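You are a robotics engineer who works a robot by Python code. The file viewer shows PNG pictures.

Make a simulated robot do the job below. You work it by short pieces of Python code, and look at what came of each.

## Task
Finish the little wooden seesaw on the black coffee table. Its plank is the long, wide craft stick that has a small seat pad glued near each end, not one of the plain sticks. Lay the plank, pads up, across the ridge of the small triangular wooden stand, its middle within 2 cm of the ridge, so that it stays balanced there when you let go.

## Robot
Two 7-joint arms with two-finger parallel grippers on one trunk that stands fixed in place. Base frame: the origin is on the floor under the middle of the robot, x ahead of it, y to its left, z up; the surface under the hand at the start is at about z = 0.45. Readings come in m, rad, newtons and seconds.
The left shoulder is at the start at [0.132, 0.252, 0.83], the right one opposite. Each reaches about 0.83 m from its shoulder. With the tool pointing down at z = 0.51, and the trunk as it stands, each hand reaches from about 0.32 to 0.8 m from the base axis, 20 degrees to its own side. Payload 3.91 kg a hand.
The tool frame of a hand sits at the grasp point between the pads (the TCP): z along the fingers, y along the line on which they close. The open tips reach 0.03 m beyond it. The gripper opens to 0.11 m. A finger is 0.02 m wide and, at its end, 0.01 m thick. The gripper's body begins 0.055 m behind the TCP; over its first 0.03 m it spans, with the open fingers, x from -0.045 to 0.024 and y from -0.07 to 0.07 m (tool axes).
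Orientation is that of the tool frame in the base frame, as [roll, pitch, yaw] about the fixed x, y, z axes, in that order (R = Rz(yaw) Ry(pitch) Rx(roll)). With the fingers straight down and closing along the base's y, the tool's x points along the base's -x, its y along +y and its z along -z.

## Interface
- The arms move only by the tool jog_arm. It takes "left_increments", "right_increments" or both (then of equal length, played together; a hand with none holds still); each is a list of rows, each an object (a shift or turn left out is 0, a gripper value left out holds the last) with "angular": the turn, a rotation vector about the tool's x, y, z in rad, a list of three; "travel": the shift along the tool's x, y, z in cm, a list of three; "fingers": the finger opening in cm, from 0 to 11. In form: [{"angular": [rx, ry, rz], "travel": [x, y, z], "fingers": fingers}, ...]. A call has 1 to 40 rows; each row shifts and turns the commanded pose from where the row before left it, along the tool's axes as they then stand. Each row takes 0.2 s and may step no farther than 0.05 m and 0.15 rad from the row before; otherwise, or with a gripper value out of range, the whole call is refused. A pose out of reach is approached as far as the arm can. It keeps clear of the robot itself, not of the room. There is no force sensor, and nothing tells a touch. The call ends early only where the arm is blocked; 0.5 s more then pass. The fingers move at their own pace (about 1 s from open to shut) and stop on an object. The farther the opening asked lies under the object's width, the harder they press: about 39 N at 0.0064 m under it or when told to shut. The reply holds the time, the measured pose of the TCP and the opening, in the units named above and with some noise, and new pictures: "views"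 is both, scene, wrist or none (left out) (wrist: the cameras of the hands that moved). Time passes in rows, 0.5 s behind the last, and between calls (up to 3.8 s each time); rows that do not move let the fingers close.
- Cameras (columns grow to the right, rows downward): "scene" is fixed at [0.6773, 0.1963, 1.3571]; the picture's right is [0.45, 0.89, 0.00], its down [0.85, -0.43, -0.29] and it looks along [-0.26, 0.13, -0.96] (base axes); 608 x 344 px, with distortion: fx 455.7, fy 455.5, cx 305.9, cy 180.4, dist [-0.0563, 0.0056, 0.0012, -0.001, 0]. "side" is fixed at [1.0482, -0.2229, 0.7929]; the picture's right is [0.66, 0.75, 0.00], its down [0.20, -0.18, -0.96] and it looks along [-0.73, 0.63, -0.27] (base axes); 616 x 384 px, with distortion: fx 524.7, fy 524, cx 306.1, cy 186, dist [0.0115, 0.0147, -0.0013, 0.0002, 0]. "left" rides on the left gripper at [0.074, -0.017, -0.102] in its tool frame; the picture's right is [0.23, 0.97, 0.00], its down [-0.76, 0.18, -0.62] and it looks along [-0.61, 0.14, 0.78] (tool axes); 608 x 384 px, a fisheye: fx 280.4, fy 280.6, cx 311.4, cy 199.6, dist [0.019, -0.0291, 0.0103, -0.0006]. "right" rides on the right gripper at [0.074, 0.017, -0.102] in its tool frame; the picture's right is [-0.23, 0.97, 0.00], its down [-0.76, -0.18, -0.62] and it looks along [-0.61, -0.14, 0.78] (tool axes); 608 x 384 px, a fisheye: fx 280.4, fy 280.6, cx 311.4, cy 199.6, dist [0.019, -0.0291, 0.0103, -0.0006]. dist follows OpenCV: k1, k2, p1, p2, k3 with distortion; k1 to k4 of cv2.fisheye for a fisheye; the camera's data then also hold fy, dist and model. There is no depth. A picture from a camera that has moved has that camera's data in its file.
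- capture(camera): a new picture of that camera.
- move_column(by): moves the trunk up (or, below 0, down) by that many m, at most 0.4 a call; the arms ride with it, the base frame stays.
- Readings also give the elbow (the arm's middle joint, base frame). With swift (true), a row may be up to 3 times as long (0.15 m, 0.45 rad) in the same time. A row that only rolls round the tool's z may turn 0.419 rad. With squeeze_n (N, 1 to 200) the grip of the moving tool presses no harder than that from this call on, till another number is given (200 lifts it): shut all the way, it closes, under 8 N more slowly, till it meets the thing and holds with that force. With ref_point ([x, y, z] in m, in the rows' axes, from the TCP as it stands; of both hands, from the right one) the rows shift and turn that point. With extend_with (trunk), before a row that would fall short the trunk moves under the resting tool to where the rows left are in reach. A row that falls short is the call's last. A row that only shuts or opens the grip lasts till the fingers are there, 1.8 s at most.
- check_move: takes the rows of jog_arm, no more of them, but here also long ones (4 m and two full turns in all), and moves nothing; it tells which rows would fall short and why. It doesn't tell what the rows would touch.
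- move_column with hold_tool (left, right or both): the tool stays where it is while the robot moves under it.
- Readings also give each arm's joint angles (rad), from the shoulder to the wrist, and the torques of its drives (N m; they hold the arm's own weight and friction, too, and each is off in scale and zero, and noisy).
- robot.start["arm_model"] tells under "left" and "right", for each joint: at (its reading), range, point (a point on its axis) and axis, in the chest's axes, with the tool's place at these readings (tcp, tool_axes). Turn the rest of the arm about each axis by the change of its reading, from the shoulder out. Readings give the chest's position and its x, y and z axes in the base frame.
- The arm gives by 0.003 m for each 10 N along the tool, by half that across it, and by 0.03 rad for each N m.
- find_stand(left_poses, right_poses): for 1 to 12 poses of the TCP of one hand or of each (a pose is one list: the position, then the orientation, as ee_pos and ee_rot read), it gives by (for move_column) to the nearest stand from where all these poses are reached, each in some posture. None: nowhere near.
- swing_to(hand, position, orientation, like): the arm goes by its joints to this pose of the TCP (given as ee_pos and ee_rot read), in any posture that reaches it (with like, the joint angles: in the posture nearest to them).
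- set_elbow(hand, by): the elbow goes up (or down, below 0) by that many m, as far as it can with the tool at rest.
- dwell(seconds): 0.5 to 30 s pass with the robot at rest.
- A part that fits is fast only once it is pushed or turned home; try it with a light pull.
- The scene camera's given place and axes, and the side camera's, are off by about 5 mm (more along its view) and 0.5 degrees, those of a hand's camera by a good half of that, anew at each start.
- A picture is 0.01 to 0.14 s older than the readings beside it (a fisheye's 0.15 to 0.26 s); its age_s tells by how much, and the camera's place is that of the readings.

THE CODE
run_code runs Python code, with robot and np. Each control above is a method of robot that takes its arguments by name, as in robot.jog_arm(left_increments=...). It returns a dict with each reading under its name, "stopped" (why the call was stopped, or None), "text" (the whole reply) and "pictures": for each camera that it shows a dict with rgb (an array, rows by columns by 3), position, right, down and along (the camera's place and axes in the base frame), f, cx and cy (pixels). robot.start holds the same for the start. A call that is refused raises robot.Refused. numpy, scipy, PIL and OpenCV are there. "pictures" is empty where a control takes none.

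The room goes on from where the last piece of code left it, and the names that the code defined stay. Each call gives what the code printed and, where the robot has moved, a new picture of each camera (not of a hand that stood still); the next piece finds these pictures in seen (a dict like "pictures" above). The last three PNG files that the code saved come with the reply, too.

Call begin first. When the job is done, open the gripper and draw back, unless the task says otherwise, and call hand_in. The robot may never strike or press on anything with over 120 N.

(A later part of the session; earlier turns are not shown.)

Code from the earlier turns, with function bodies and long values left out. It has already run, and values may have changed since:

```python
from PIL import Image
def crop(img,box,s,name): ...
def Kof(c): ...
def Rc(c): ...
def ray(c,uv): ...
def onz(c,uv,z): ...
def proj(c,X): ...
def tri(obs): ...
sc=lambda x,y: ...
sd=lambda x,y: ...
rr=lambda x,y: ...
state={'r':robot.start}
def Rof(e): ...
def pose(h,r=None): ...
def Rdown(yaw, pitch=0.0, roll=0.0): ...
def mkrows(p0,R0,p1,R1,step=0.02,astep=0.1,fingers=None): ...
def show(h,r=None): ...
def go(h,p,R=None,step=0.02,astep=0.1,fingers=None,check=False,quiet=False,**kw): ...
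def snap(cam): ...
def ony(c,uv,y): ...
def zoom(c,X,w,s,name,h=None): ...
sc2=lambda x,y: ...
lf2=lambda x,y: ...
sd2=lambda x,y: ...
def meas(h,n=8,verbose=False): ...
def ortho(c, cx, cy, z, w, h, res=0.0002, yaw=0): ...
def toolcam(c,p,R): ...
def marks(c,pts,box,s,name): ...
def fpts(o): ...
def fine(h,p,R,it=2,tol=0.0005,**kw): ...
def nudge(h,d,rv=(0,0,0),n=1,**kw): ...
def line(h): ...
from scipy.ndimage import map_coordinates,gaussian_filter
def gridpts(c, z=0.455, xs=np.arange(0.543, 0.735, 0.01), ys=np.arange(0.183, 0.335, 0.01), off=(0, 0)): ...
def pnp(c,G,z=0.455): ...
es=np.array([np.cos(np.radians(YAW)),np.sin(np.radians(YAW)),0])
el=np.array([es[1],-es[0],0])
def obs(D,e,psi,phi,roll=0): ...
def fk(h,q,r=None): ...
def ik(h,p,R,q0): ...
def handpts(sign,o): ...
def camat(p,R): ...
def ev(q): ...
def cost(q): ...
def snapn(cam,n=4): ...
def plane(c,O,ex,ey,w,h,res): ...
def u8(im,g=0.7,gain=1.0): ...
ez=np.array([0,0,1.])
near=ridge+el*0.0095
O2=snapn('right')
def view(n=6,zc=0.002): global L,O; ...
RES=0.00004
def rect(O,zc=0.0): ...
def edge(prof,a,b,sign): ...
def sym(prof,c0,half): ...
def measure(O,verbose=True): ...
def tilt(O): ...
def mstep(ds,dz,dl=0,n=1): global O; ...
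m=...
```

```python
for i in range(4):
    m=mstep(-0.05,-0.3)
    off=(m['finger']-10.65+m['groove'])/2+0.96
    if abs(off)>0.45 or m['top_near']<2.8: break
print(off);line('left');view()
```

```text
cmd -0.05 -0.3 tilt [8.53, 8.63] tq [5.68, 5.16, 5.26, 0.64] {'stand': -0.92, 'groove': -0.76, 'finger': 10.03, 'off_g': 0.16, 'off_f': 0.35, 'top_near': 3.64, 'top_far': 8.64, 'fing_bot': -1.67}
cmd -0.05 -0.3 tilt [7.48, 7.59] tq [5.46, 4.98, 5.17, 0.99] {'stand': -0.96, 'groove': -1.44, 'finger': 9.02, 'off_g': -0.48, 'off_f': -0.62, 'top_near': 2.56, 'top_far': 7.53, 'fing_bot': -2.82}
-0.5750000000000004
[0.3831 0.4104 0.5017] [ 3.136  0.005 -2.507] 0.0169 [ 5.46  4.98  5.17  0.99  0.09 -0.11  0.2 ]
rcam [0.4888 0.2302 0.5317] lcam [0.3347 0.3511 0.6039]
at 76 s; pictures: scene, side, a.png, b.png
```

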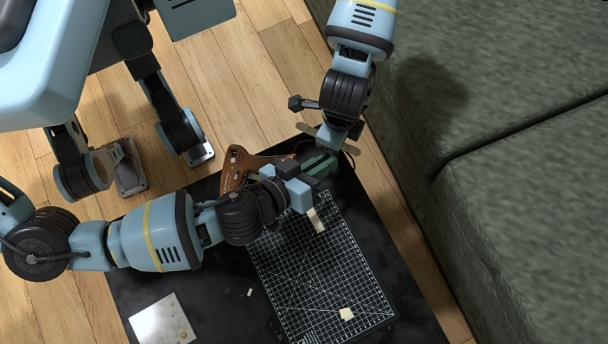

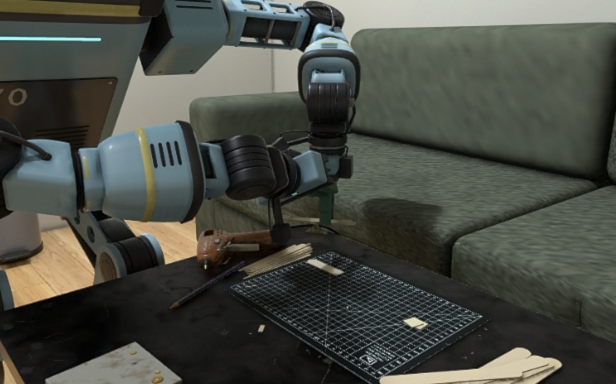

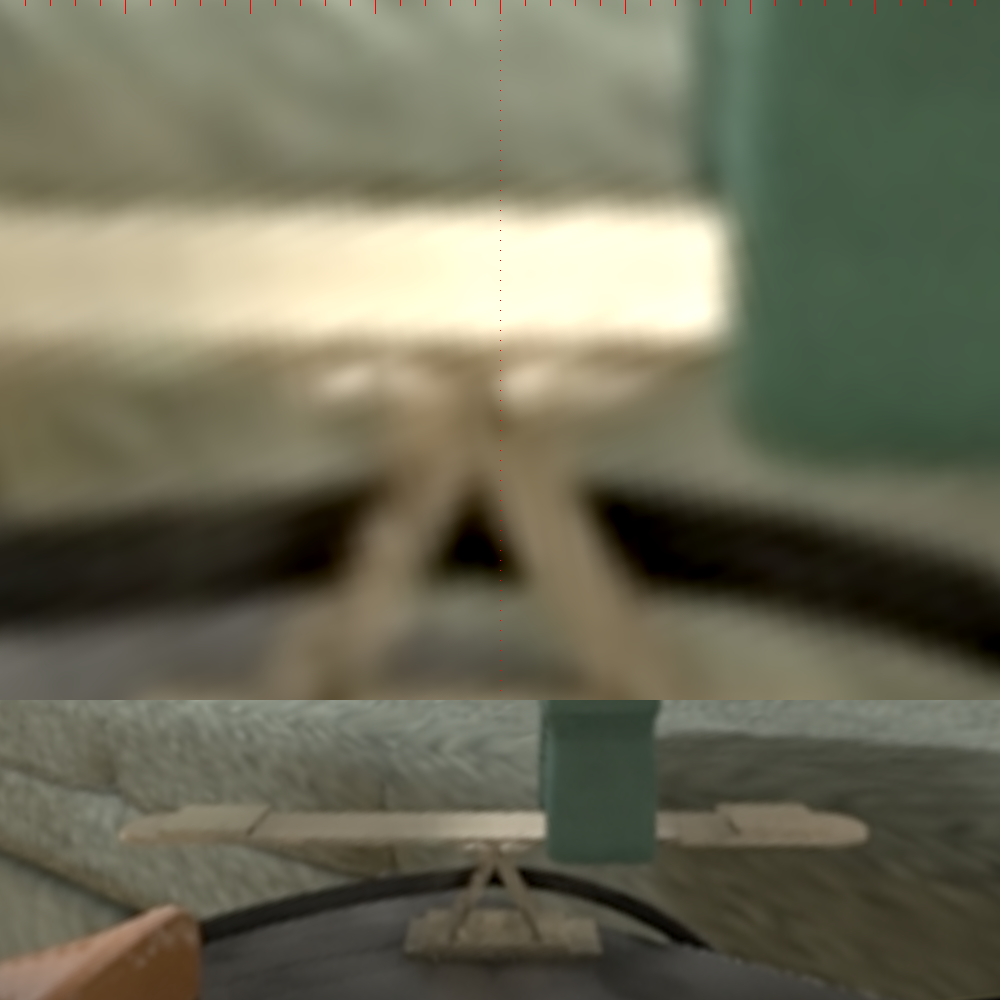

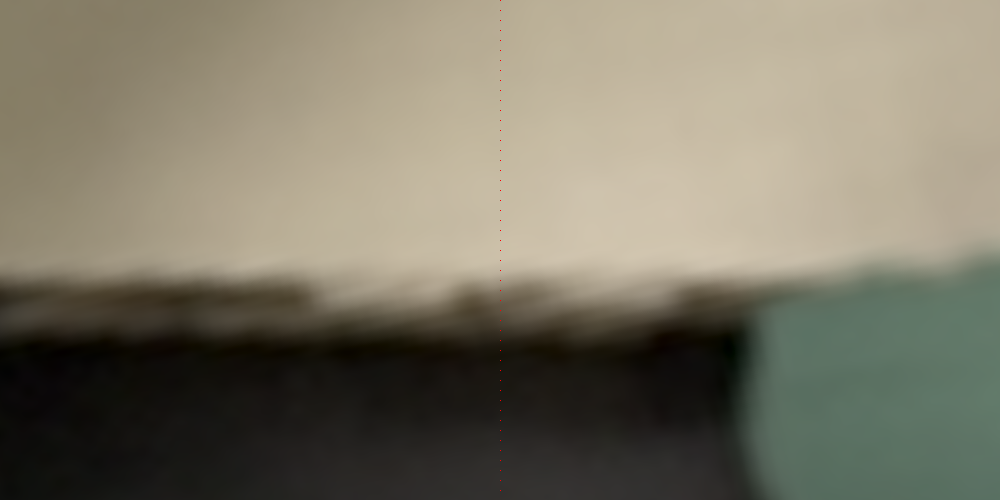

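```python
def offs(m): return (m['finger']-10.65+m['groove'])/2+0.96
for i in range(5):
    m=mstep(0.15,-0.05);print(offs(m))
    if offs(m)>-0.3: break
line('left');view()
```

```text
cmd 0.15 -0.05 tilt [7.61, 7.74] tq [6.27, 4.53, 5.33, 0.49] {'stand': -0.98, 'groove': -0.6, 'finger': 10.05, 'off_g': 0.38, 'off_f': 0.43, 'top_near': 2.69, 'top_far': 7.69, 'fing_bot': -2.66}
0.3600000000000001
[0.3828 0.4114 0.5003] [ 3.136  0.005 -2.507] 0.0169 [ 6.27  4.53  5.33  0.49  0.21 -0.16  0.13]
rcam [0.4888 0.2302 0.5317] lcam [0.3356 0.353  0.6032]
at 77 s; pictures: scene, side, a.png, b.png
```

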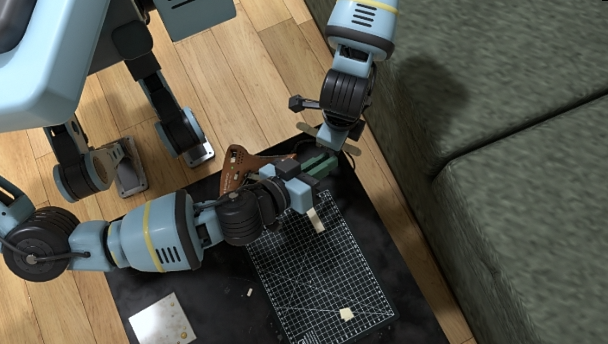

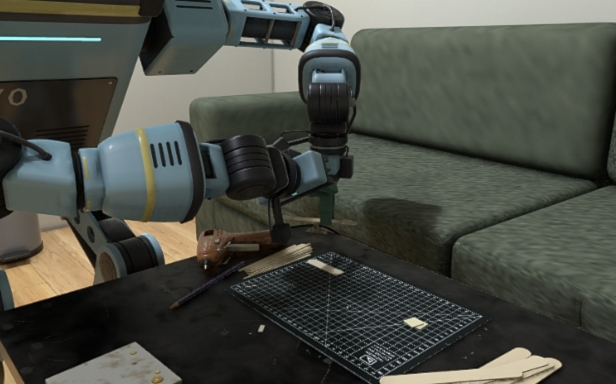

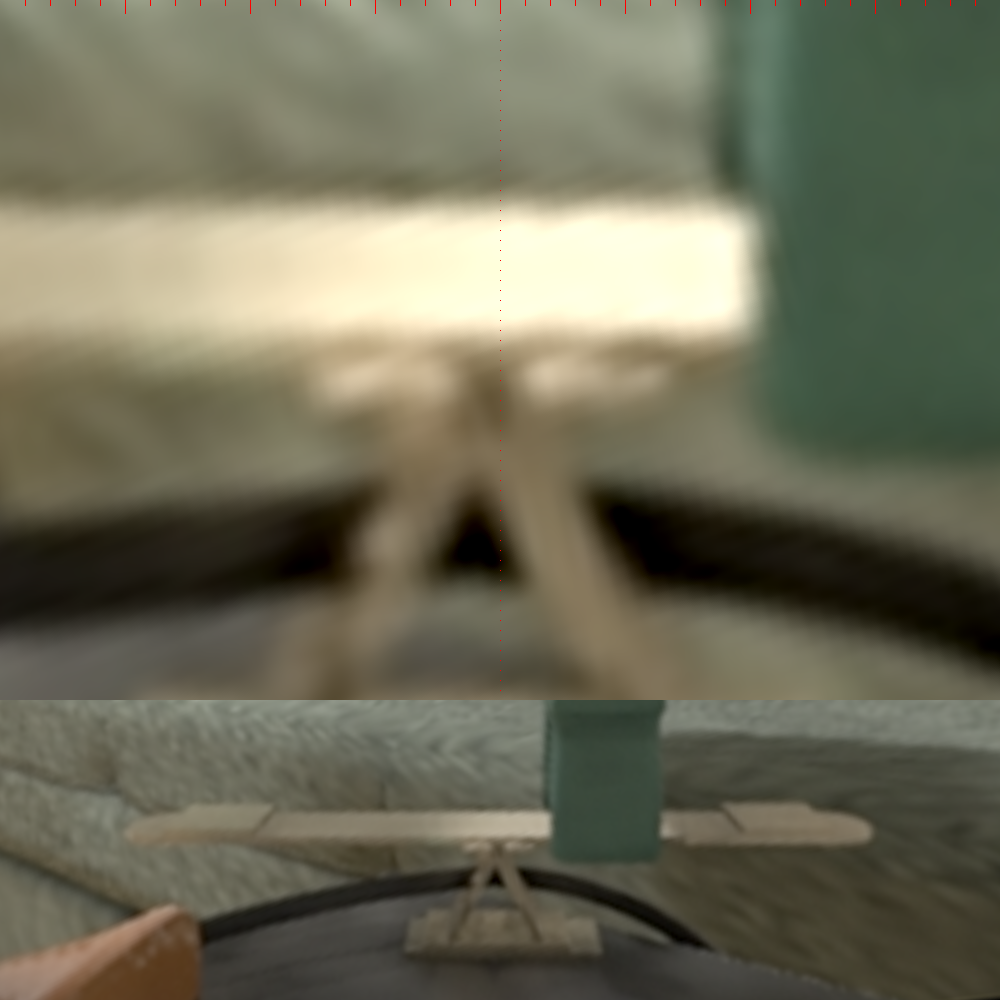

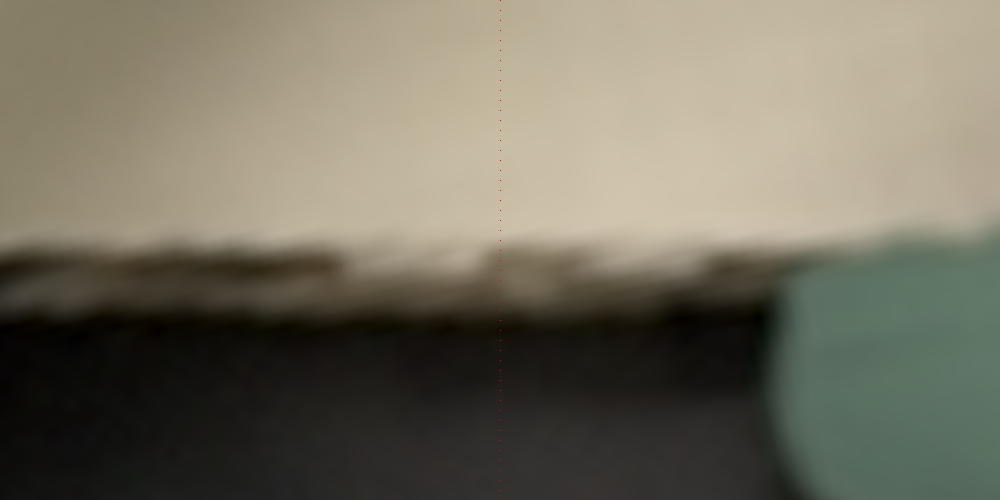

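```python
for i in range(5):
    m=mstep(-0.03,-0.3);print(offs(m))
    if abs(offs(m))>0.5 or m['top_near']<2.2: break
line('left');view()
```

```text
cmd -0.03 -0.3 tilt [6.64, 6.76] tq [5.19, 5.39, 4.97, 0.7] {'stand': -0.98, 'groove': -0.4, 'finger': 9.97, 'off_g': 0.58, 'off_f': 0.35, 'top_near': 1.53, 'top_far': 6.69, 'fing_bot': -3.64}
0.42000000000000015
[0.3837 0.4119 0.5   ] [ 3.136  0.005 -2.507] 0.0169 [ 5.19  5.39  4.97  0.7   0.09 -0.1   0.21]
rcam [0.4888 0.2302 0.5317] lcam [0.336  0.3537 0.6027]
at 78 s; pictures: scene, side, a.png, b.png
```

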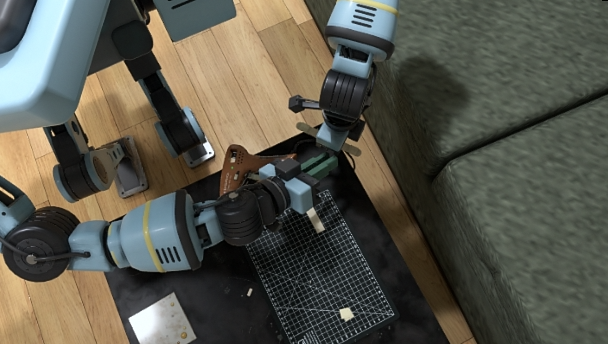

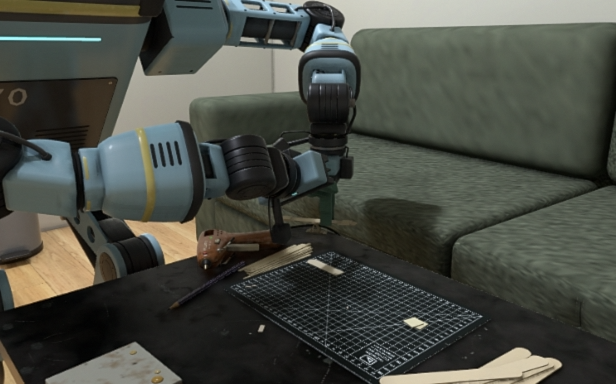

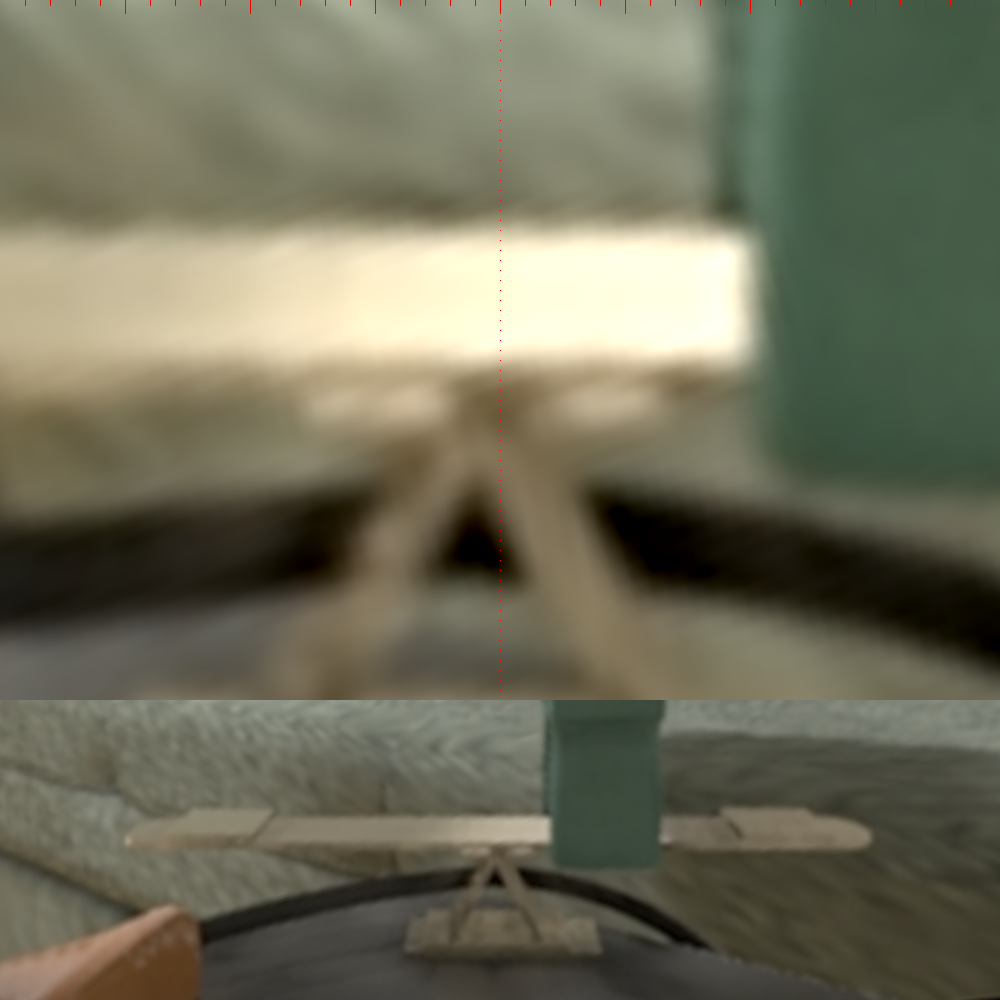

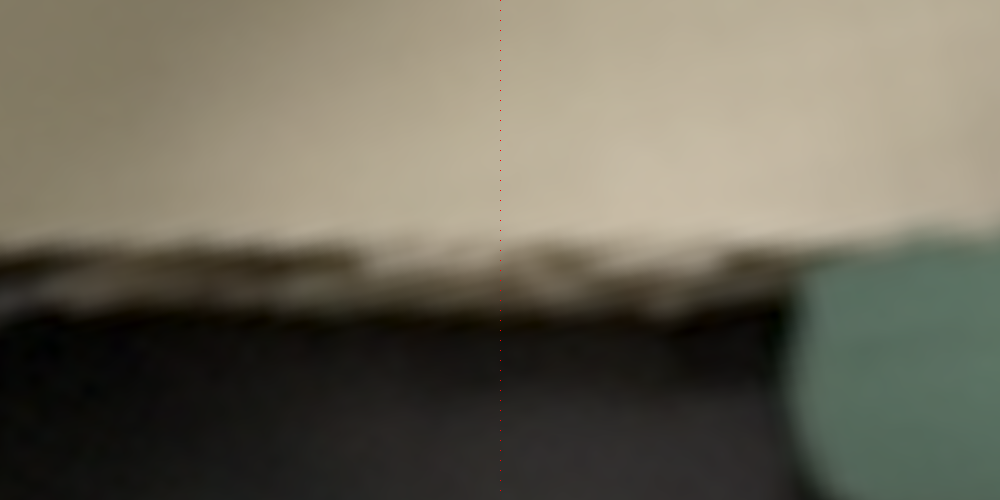

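```python
Lprev=L
for i in range(5):
    m=mstep(-0.05,-0.3);print(offs(m), m['top_far']-m['fing_bot'])
    if m['fing_bot']<-3.95: break
line('left');view()
```

```text
cmd -0.05 -0.3 tilt [6.65, 6.79] tq [5.76, 4.74, 5.23, 0.73] {'stand': -0.94, 'groove': -0.36, 'finger': 9.98, 'off_g': 0.58, 'off_f': 0.32, 'top_near': 1.57, 'top_far': 6.72, 'fing_bot': -3.54}
0.44500000000000006 10.26
cmd -0.05 -0.3 tilt [6.67, 6.77] tq [5.44, 4.74, 5.29, 0.84] {'stand': -0.64, 'groove': -0.24, 'finger': 9.98, 'off_g': 0.4, 'off_f': 0.02, 'top_near': 1.57, 'top_far': 6.71, 'fing_bot': -3.53}
0.505 10.24
cmd -0.05 -0.3 tilt [6.52, 6.63] tq [5.1, 5.28, 5.14, 0.99] {'stand': -0.82, 'groove': -1.24, 'finger': 9.04, 'off_g': -0.42, 'off_f': -0.74, 'top_near': 1.46, 'top_far': 6.63, 'fing_bot': -3.66}
-0.46500000000000075 10.29
cmd -0.05 -0.3 tilt [6.78, 6.92] tq [5.93, 4.65, 5.13, 0.93] {'stand': -1.0, 'groove': -1.72, 'finger': 8.53, 'off_g': -0.72, 'off_f': -1.07, 'top_near': 1.79, 'top_far': 6.86, 'fing_bot': -3.32}
-0.9600000000000004 10.18
cmd -0.05 -0.3 tilt [5.89, 5.96] tq [5.06, 5.19, 5.07, 0.53] {'stand': -1.62, 'groove': -1.96, 'finger': 8.56, 'off_g': -0.34, 'off_f': -0.42, 'top_near': 0.84, 'top_far': 5.96, 'fing_bot': -3.63}
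-1.065 9.59
[0.3823 0.4103 0.499 ] [ 3.138  0.007 -2.507] 0.0169 [ 5.06  5.19  5.07  0.53  0.15 -0.09  0.25]
rcam [0.4888 0.2302 0.5317] lcam [0.3336 0.3531 0.6004]
at 83 s; pictures: scene, side, a.png, b.png
```

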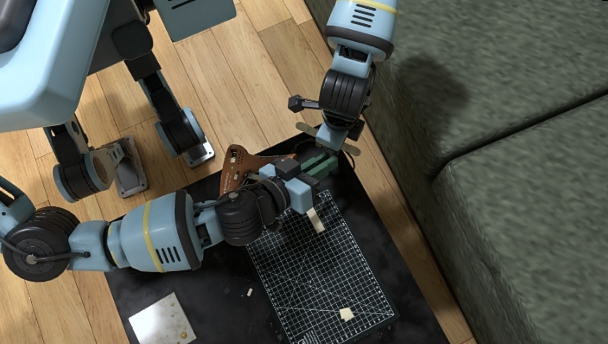

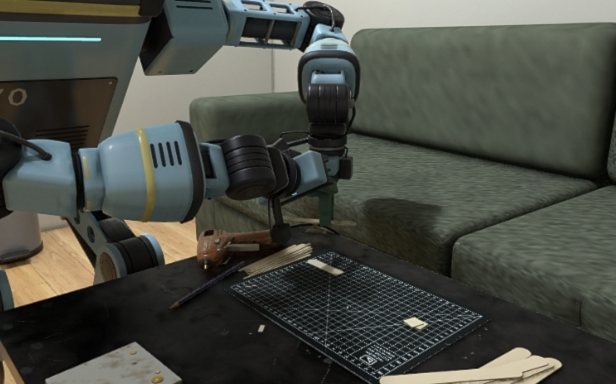

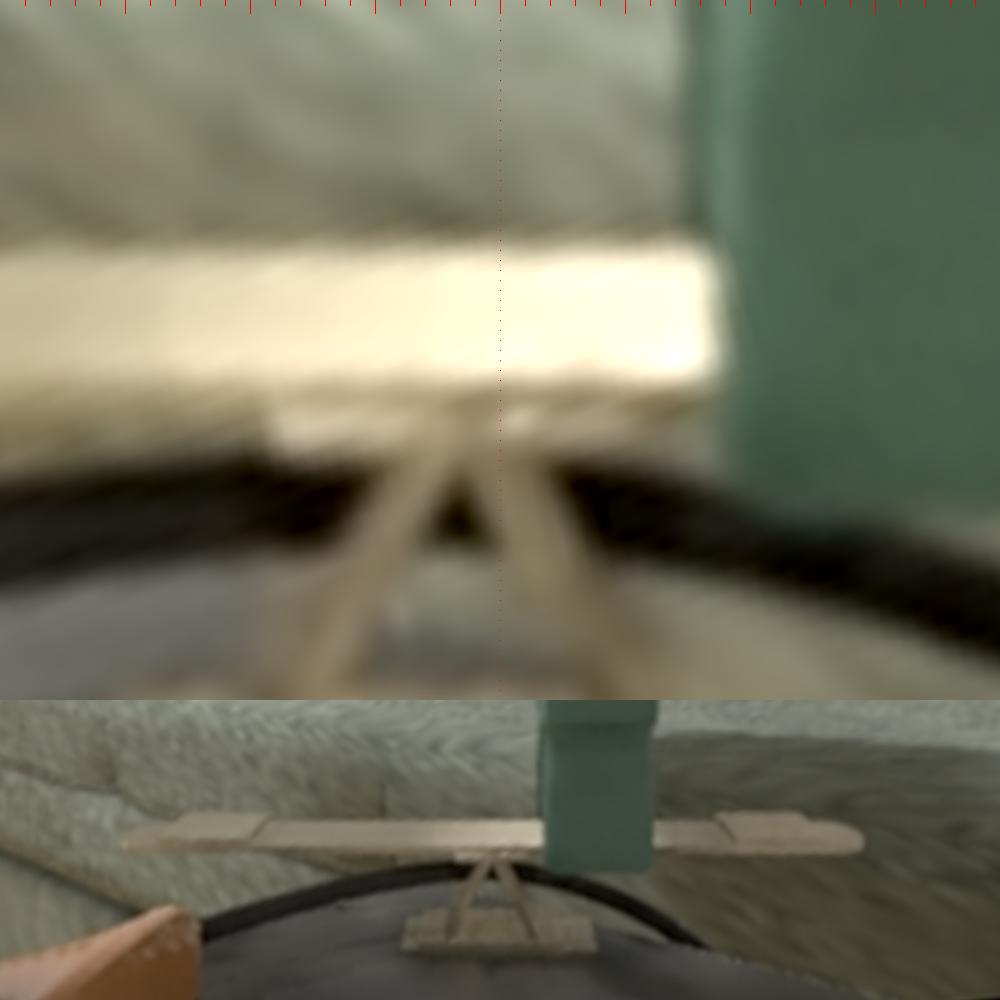

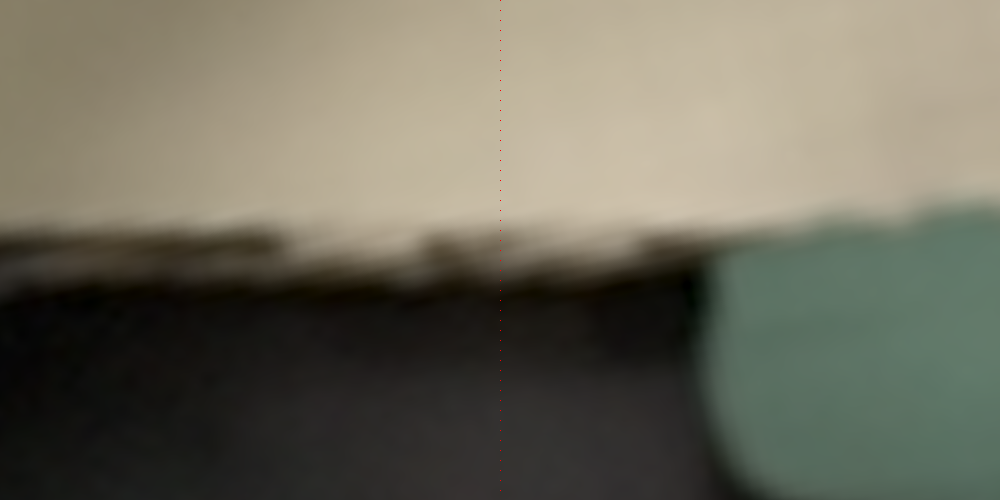

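```python
O3=snapn('right',10)
def nrm(a,p=97,g=0.8):
    lo,hi=np.percentile(a,1),np.percentile(a,p);return u8((a-lo)/(hi-lo)*255,g)
A=nrm(plane(O2,near-ez*0.008,es,-ez,0.06,0.034,0.00006),99.5);B=nrm(plane(O3,near-ez*0.008,es,-ez,0.06,0.034,0.00006),92)
for im in (A,B):
    im[::10,485]=(255,0,0)
    for y in (150,500): im[y,::10]=(255,0,0)
Image.fromarray(np.vstack([A,B])).save('a.png')
L3=snapn('left',3);crop(u8(L3['rgb'],0.7),(240,0,420,240),5,'b.png')
for i in range(3): robot.dwell(seconds=0.5);r=robot.dwell(seconds=0.5);print(r['left_joint torques'])
```

```text
[5.47, 4.8, 5.07, 0.79, 0.18, -0.17, 0.19]
[5.73, 4.81, 5.1, 0.74, 0.15, -0.14, 0.16]
[5.53, 4.89, 5.29, 0.9, 0.13, -0.15, 0.15]
at 86 s; pictures: scene, side, a.png, b.png
```

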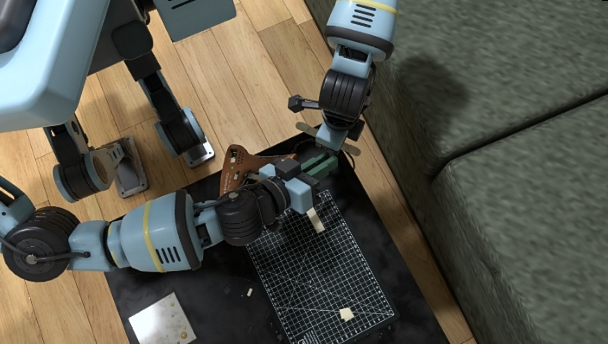

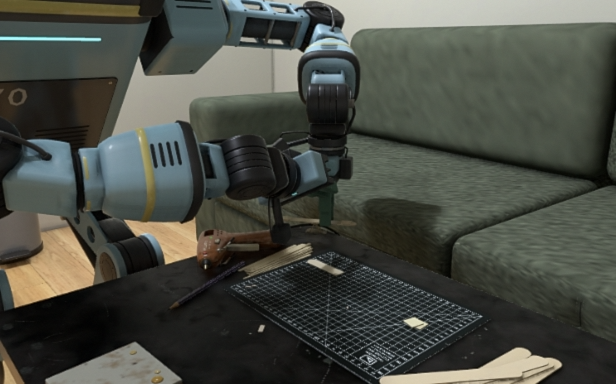

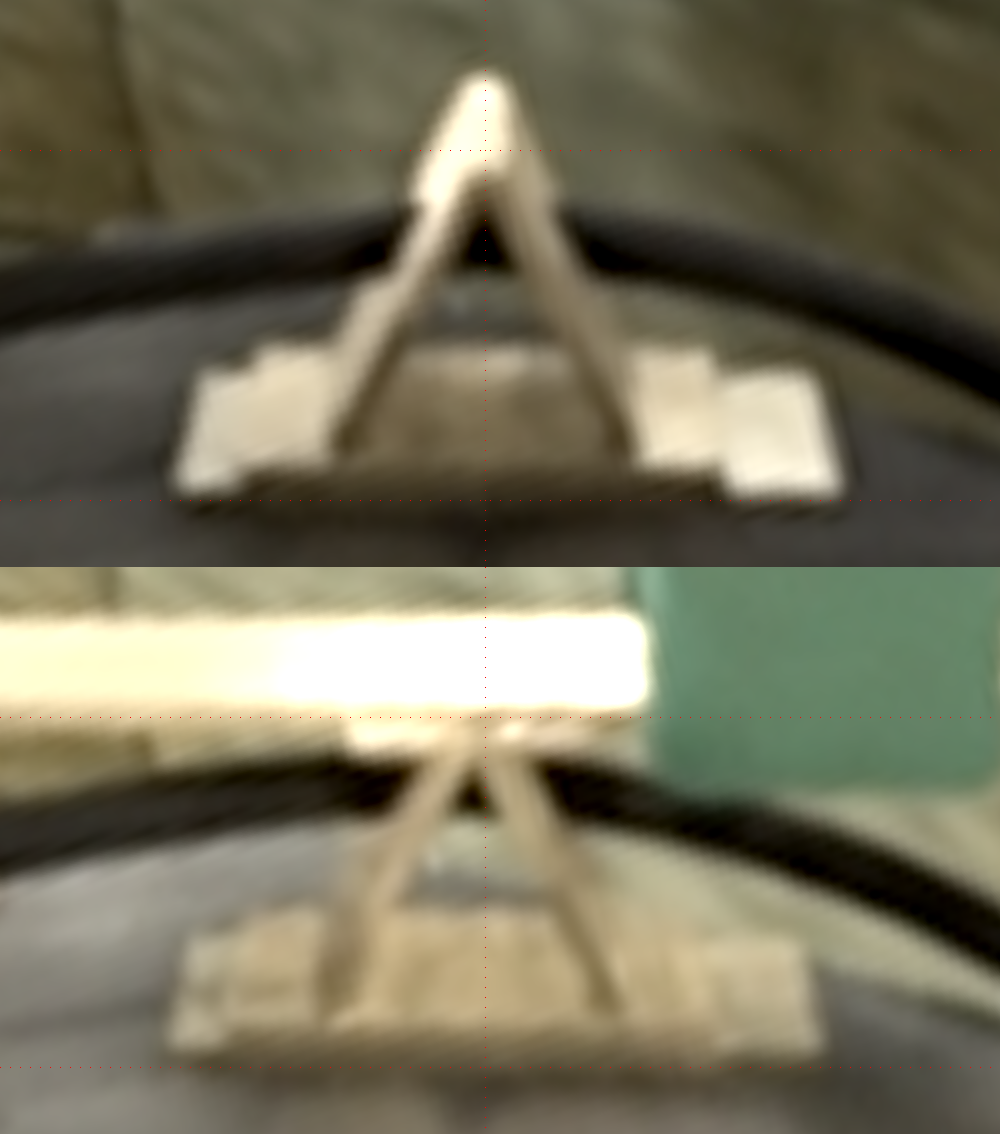

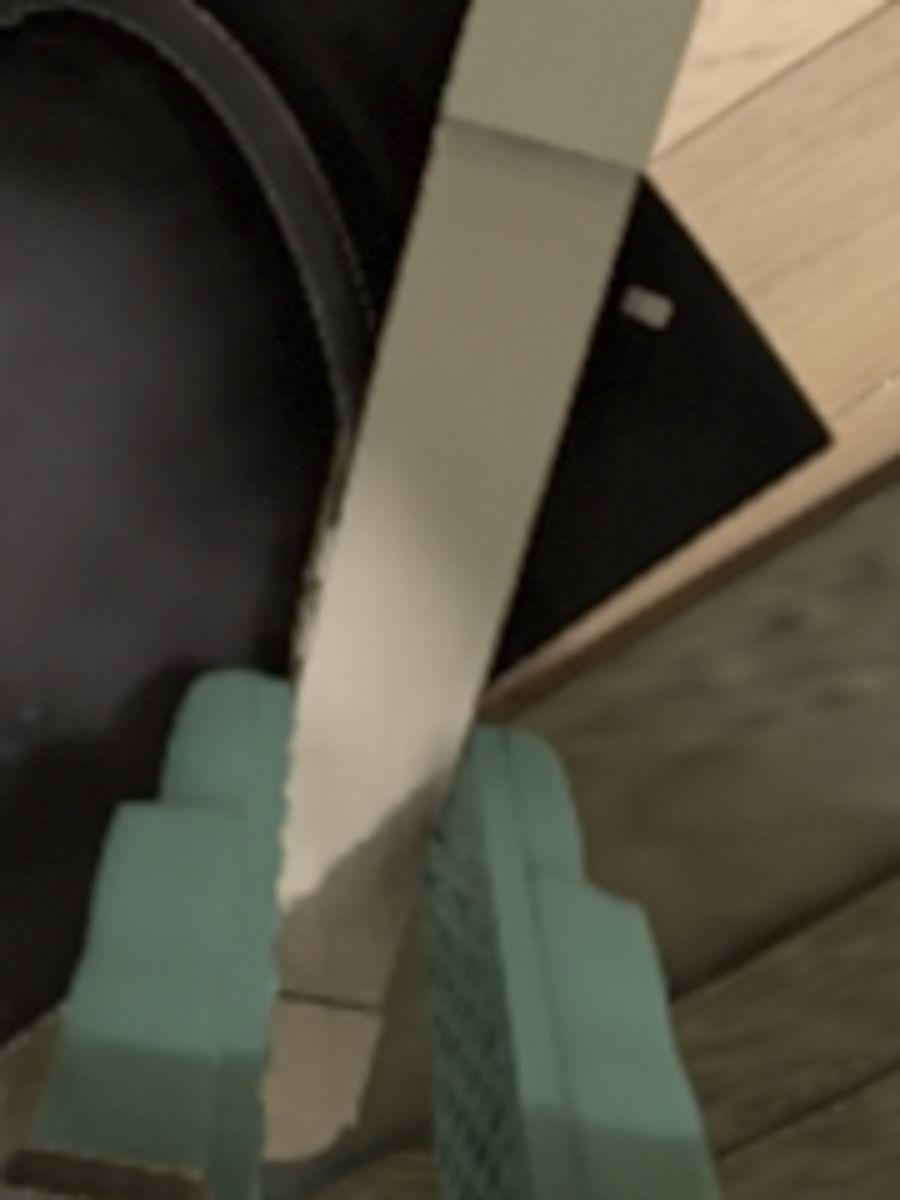

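```python
def leftpl(L):
    # place of the near pad's edge in the hand picture: shifts if the plank pivots in the grip
    g=L['rgb'].astype(np.float32).mean(2);out=[]
    for (x0,x1,y0,y1) in ((300,312,190,210),):
        col=np.interp(np.arange(y0,y1,0.05),np.arange(384),g[:,x0:x1].mean(1));col=gaussian_filter(col,10);out.append(round(y0+0.05*col.argmin(),2))
    return out
print(leftpl(L3))
for i in range(4):
    m=mstep(0.08,-0.25);t=tilt(O);print(leftpl(snapn('left',2)))
    if m['top_far']<5.45 or abs(t[1]-t[0]-0.1)>0.3: break
line('left');view()
```

```text
[np.float64(199.75)]
cmd 0.08 -0.25 tilt [6.16, 6.01] tq [6.11, 4.51, 5.51, 0.69] {'stand': -0.82, 'groove': -1.16, 'finger': 9.49, 'off_g': -0.34, 'off_f': -0.29, 'top_near': 1.05, 'top_far': 6.17, 'fing_bot': -3.8}
[np.float64(199.7)]
cmd 0.08 -0.25 tilt [6.09, 5.61] tq [4.32, 5.02, 4.48, 0.33] {'stand': -0.8, 'groove': -0.76, 'finger': 9.58, 'off_g': 0.04, 'off_f': -0.22, 'top_near': 0.82, 'top_far': 5.95, 'fing_bot': -3.78}
[np.float64(199.65)]
[0.3832 0.4113 0.4983] [ 3.138  0.007 -2.507] 0.0169 [ 4.32  5.02  4.48  0.33  0.13 -0.05  0.21]
rcam [0.4888 0.2302 0.5317] lcam [0.334  0.3535 0.6003]
at 87 s; pictures: scene, side, a.png, b.png
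```

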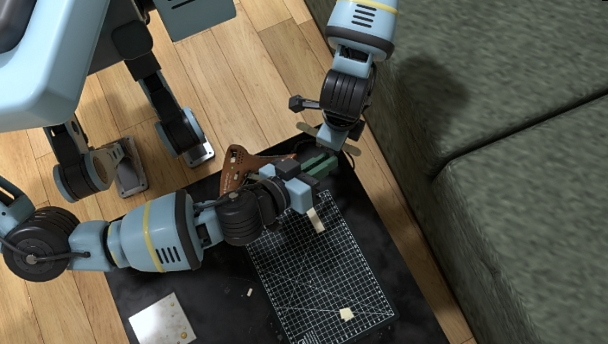

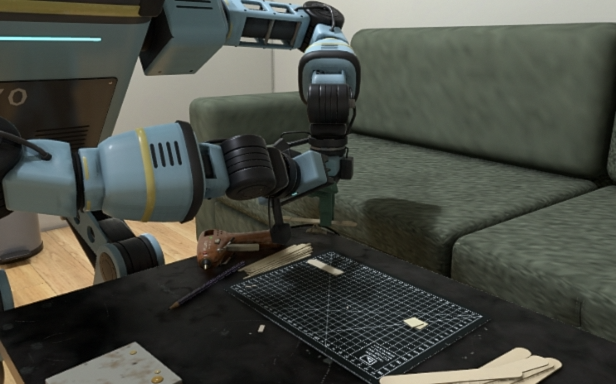

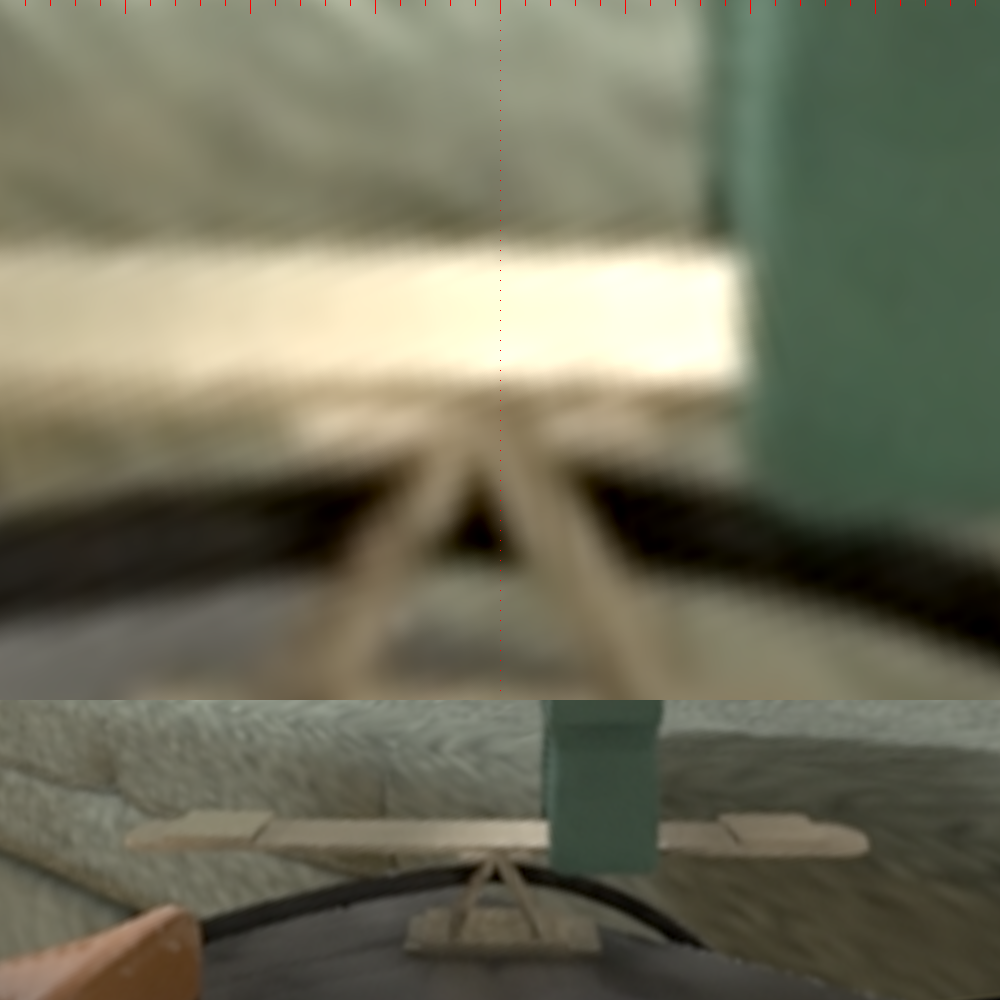

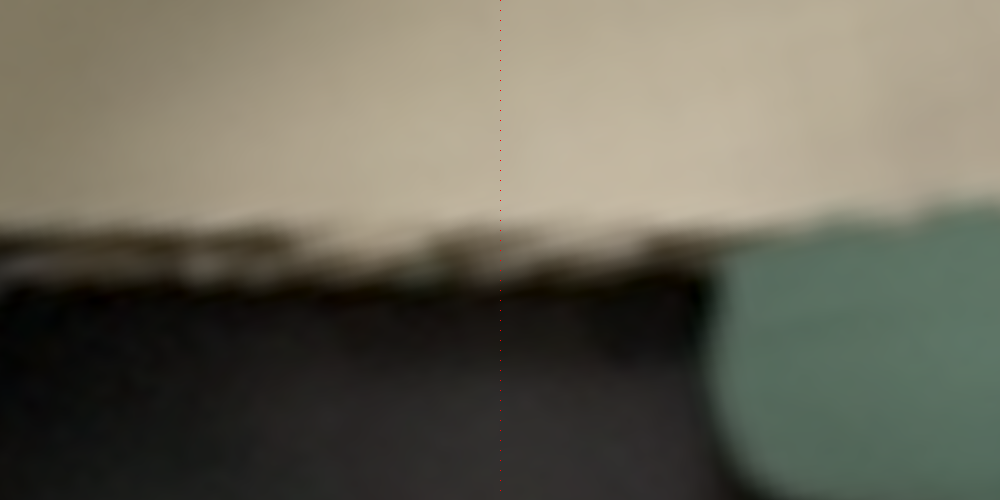

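```python
m=mstep(-0.08,0.25)
for i in range(2):
    r=robot.dwell(seconds=0.5);print(r['left_joint torques'])
O=snapn('right',3);print(tilt(O));measure(O)
line('left');view()
```

```text
cmd -0.08 0.25 tilt [6.09, 5.59] tq [4.91, 4.05, 4.6, 0.85] {'stand': -0.72, 'groove': -0.84, 'finger': 9.58, 'off_g': -0.12, 'off_f': -0.3, 'top_near': 0.79, 'top_far': 5.92, 'fing_bot': -3.68}
[4.64, 4.7, 4.51, 0.57, 0.18, -0.18, 0.14]
[4.93, 4.78, 4.77, 0.92, 0.16, -0.17, 0.18]
[6.07, 5.54]
{'stand': -0.78, 'groove': -1.04, 'finger': 9.51, 'off_g': -0.26, 'off_f': -0.31, 'top_near': 0.76, 'top_far': 5.88, 'fing_bot': -3.56}
[0.3832 0.4113 0.4983] [ 3.138  0.005 -2.507] 0.0169 [ 4.91  4.05  4.6   0.85  0.19 -0.19  0.19]
rcam [0.4888 0.2302 0.5317] lcam [0.3339 0.3535 0.6003]
at 89 s; pictures: scene, side, a.png, b.png
```

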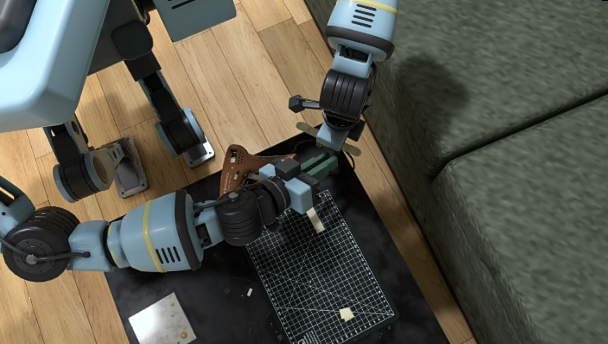

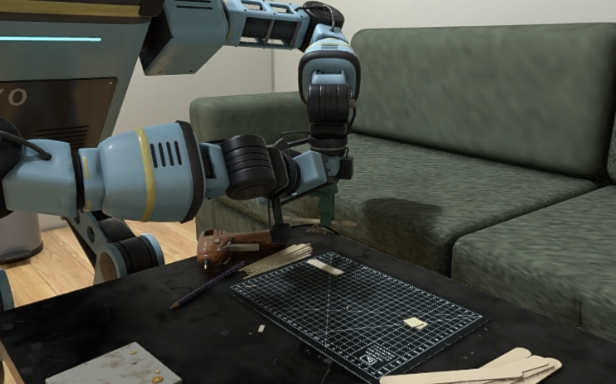

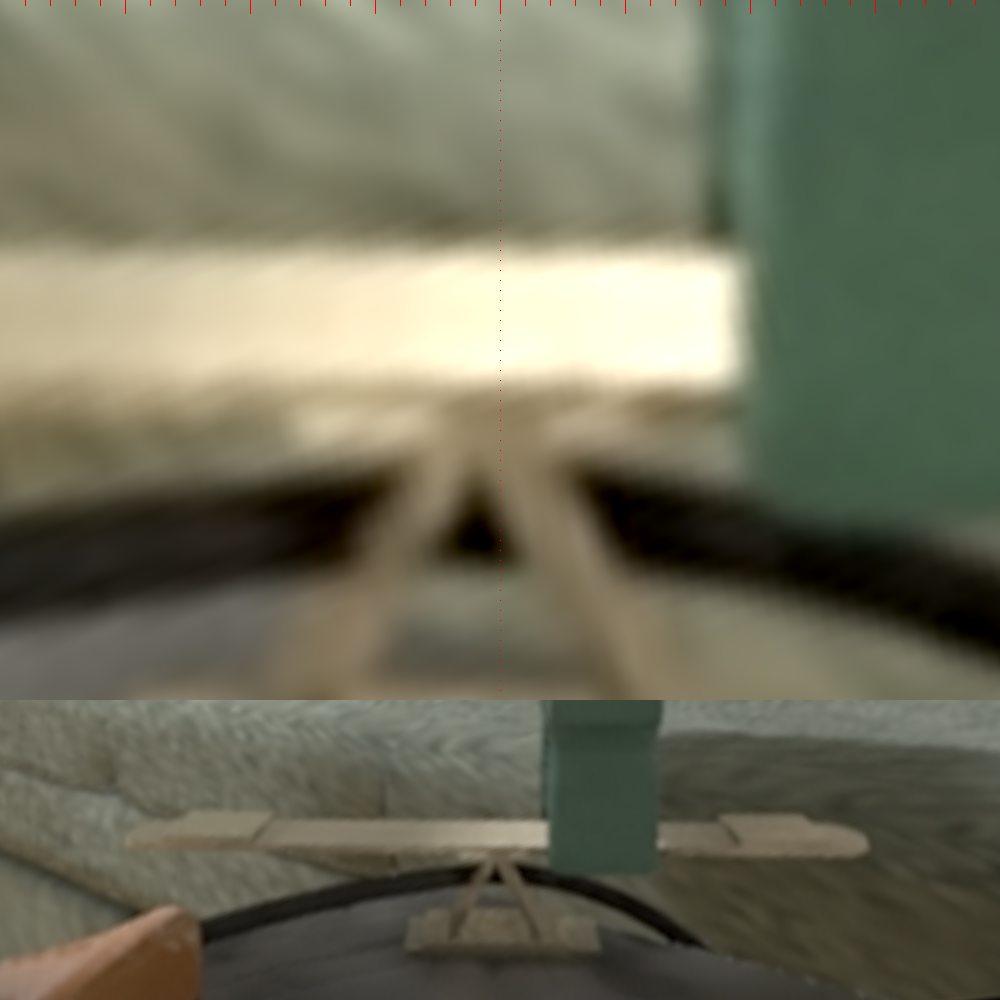

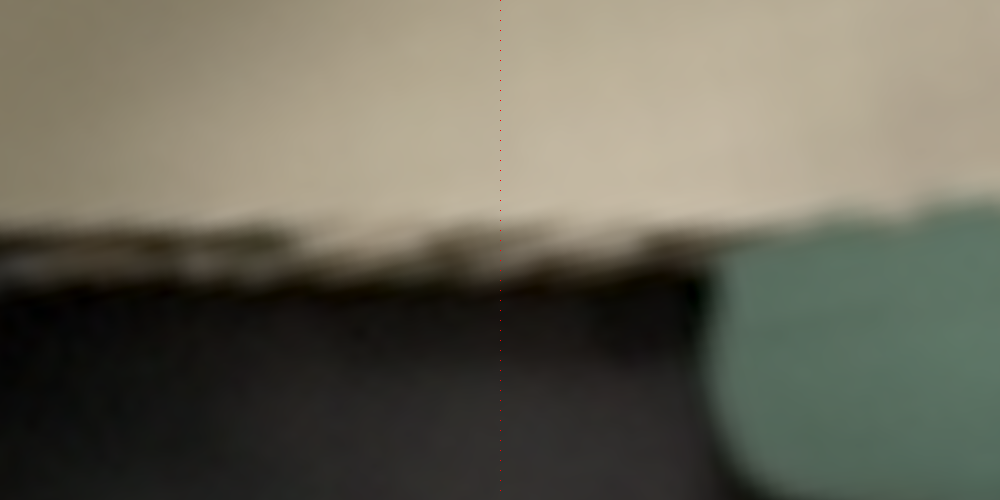

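```python
for i in range(4):
    m=mstep(0.0,0.15);t=tilt(O)
    if t[1]-t[0]>-0.3: break
tq=[robot.dwell(seconds=0.5)['left_joint torques'] for i in range(4)];print(np.mean(tq,0))
line('left');view()
```

```text
cmd 0.0 0.15 tilt [6.13, 5.64] tq [5.9, 4.0, 5.23, 0.89] {'stand': -0.94, 'groove': -1.04, 'finger': 9.33, 'off_g': -0.1, 'off_f': -0.33, 'top_near': 0.8, 'top_far': 5.95, 'fing_bot': -4.06}
cmd 0.0 0.15 tilt [6.12, 5.63] tq [5.48, 5.26, 5.11, 0.79] {'stand': -0.9, 'groove': -1.04, 'finger': 9.4, 'off_g': -0.14, 'off_f': -0.3, 'top_near': 0.8, 'top_far': 5.95, 'fing_bot': -4.02}
cmd 0.0 0.15 tilt [6.12, 5.64] tq [5.41, 4.7, 5.34, 0.95] {'stand': -0.86, 'groove': -0.88, 'finger': 9.44, 'off_g': -0.02, 'off_f': -0.3, 'top_near': 0.84, 'top_far': 5.95, 'fing_bot': -4.11}
cmd 0.0 0.15 tilt [7.06, 6.47] tq [6.13, 4.24, 5.11, 0.87] {'stand': -1.2, 'groove': -1.44, 'finger': 8.54, 'off_g': -0.24, 'off_f': -0.86, 'top_near': 1.76, 'top_far': 6.83, 'fing_bot': -3.57}
[ 5.4775  4.85    5.2125  0.755   0.165  -0.145   0.17  ]
[0.3816 0.4108 0.5008] [ 3.136  0.007 -2.507] 0.0169 [ 6.13  4.24  5.11  0.87  0.11 -0.17  0.21]
rcam [0.4888 0.2302 0.5317] lcam [0.3338 0.3533 0.6023]
at 95 s; pictures: scene, side, a.png, b.png
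```

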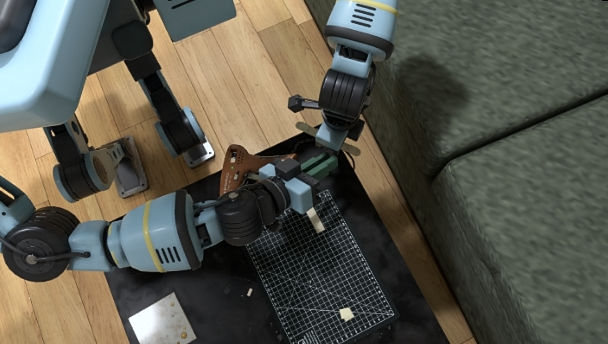

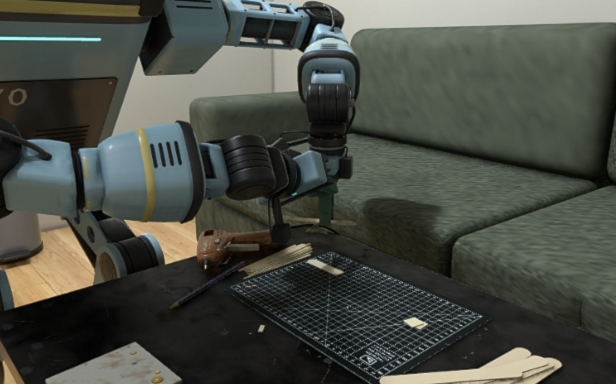

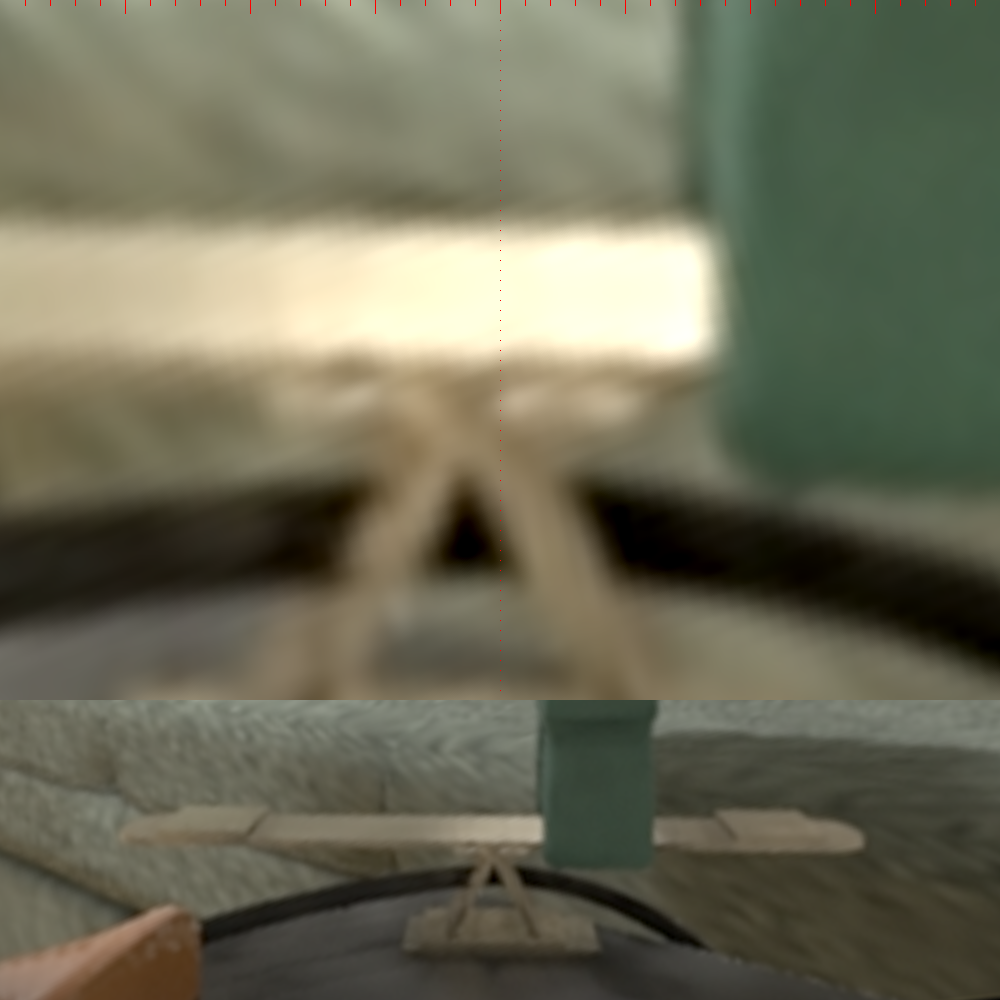

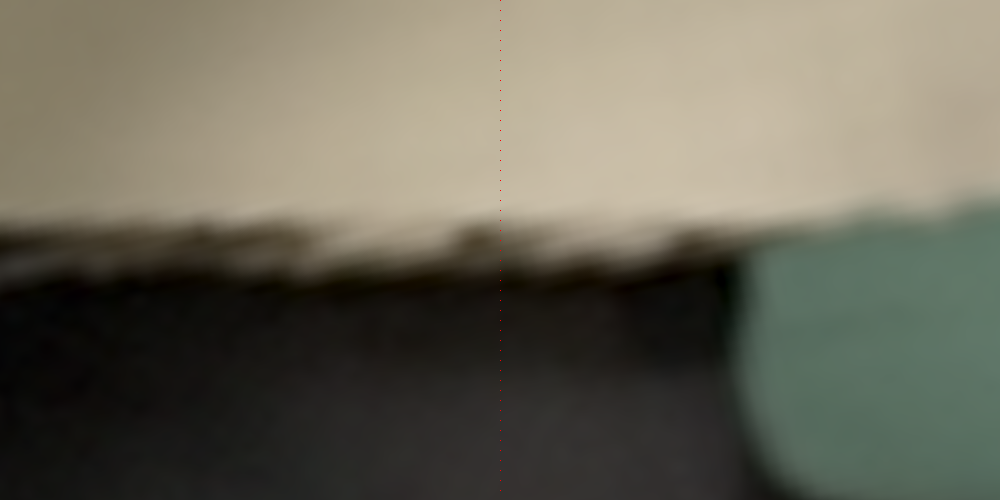

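```python
for i in range(4):
    m=mstep(0.0,-0.15)
    if m['top_far']<6.2: break
tq=[robot.dwell(seconds=0.5)['left_joint torques'] for i in range(6)];print(np.mean(tq,0))
O=snapn('right',3);print(tilt(O));measure(O)
line('left');view()
```

```text
cmd 0.0 -0.15 tilt [6.46, 5.79] tq [6.35, 4.55, 5.39, 0.81] {'stand': -0.86, 'groove': -1.52, 'finger': 9.56, 'off_g': -0.66, 'off_f': -0.18, 'top_near': 1.06, 'top_far': 6.18, 'fing_bot': -3.63}
[ 5.6233  4.9267  5.14    0.7467  0.1483 -0.1517  0.18  ]
[6.47, 5.8]
{'stand': -0.88, 'groove': -1.52, 'finger': 9.55, 'off_g': -0.64, 'off_f': -0.17, 'top_near': 1.05, 'top_far': 6.21, 'fing_bot': -3.55}
[0.3827 0.4119 0.5001] [ 3.136  0.005 -2.507] 0.0169 [ 6.35  4.55  5.39  0.81  0.06 -0.19  0.22]
rcam [0.4888 0.2302 0.5317] lcam [0.3342 0.3518 0.6014]
at 99 s; pictures: scene, side, a.png, b.png
```

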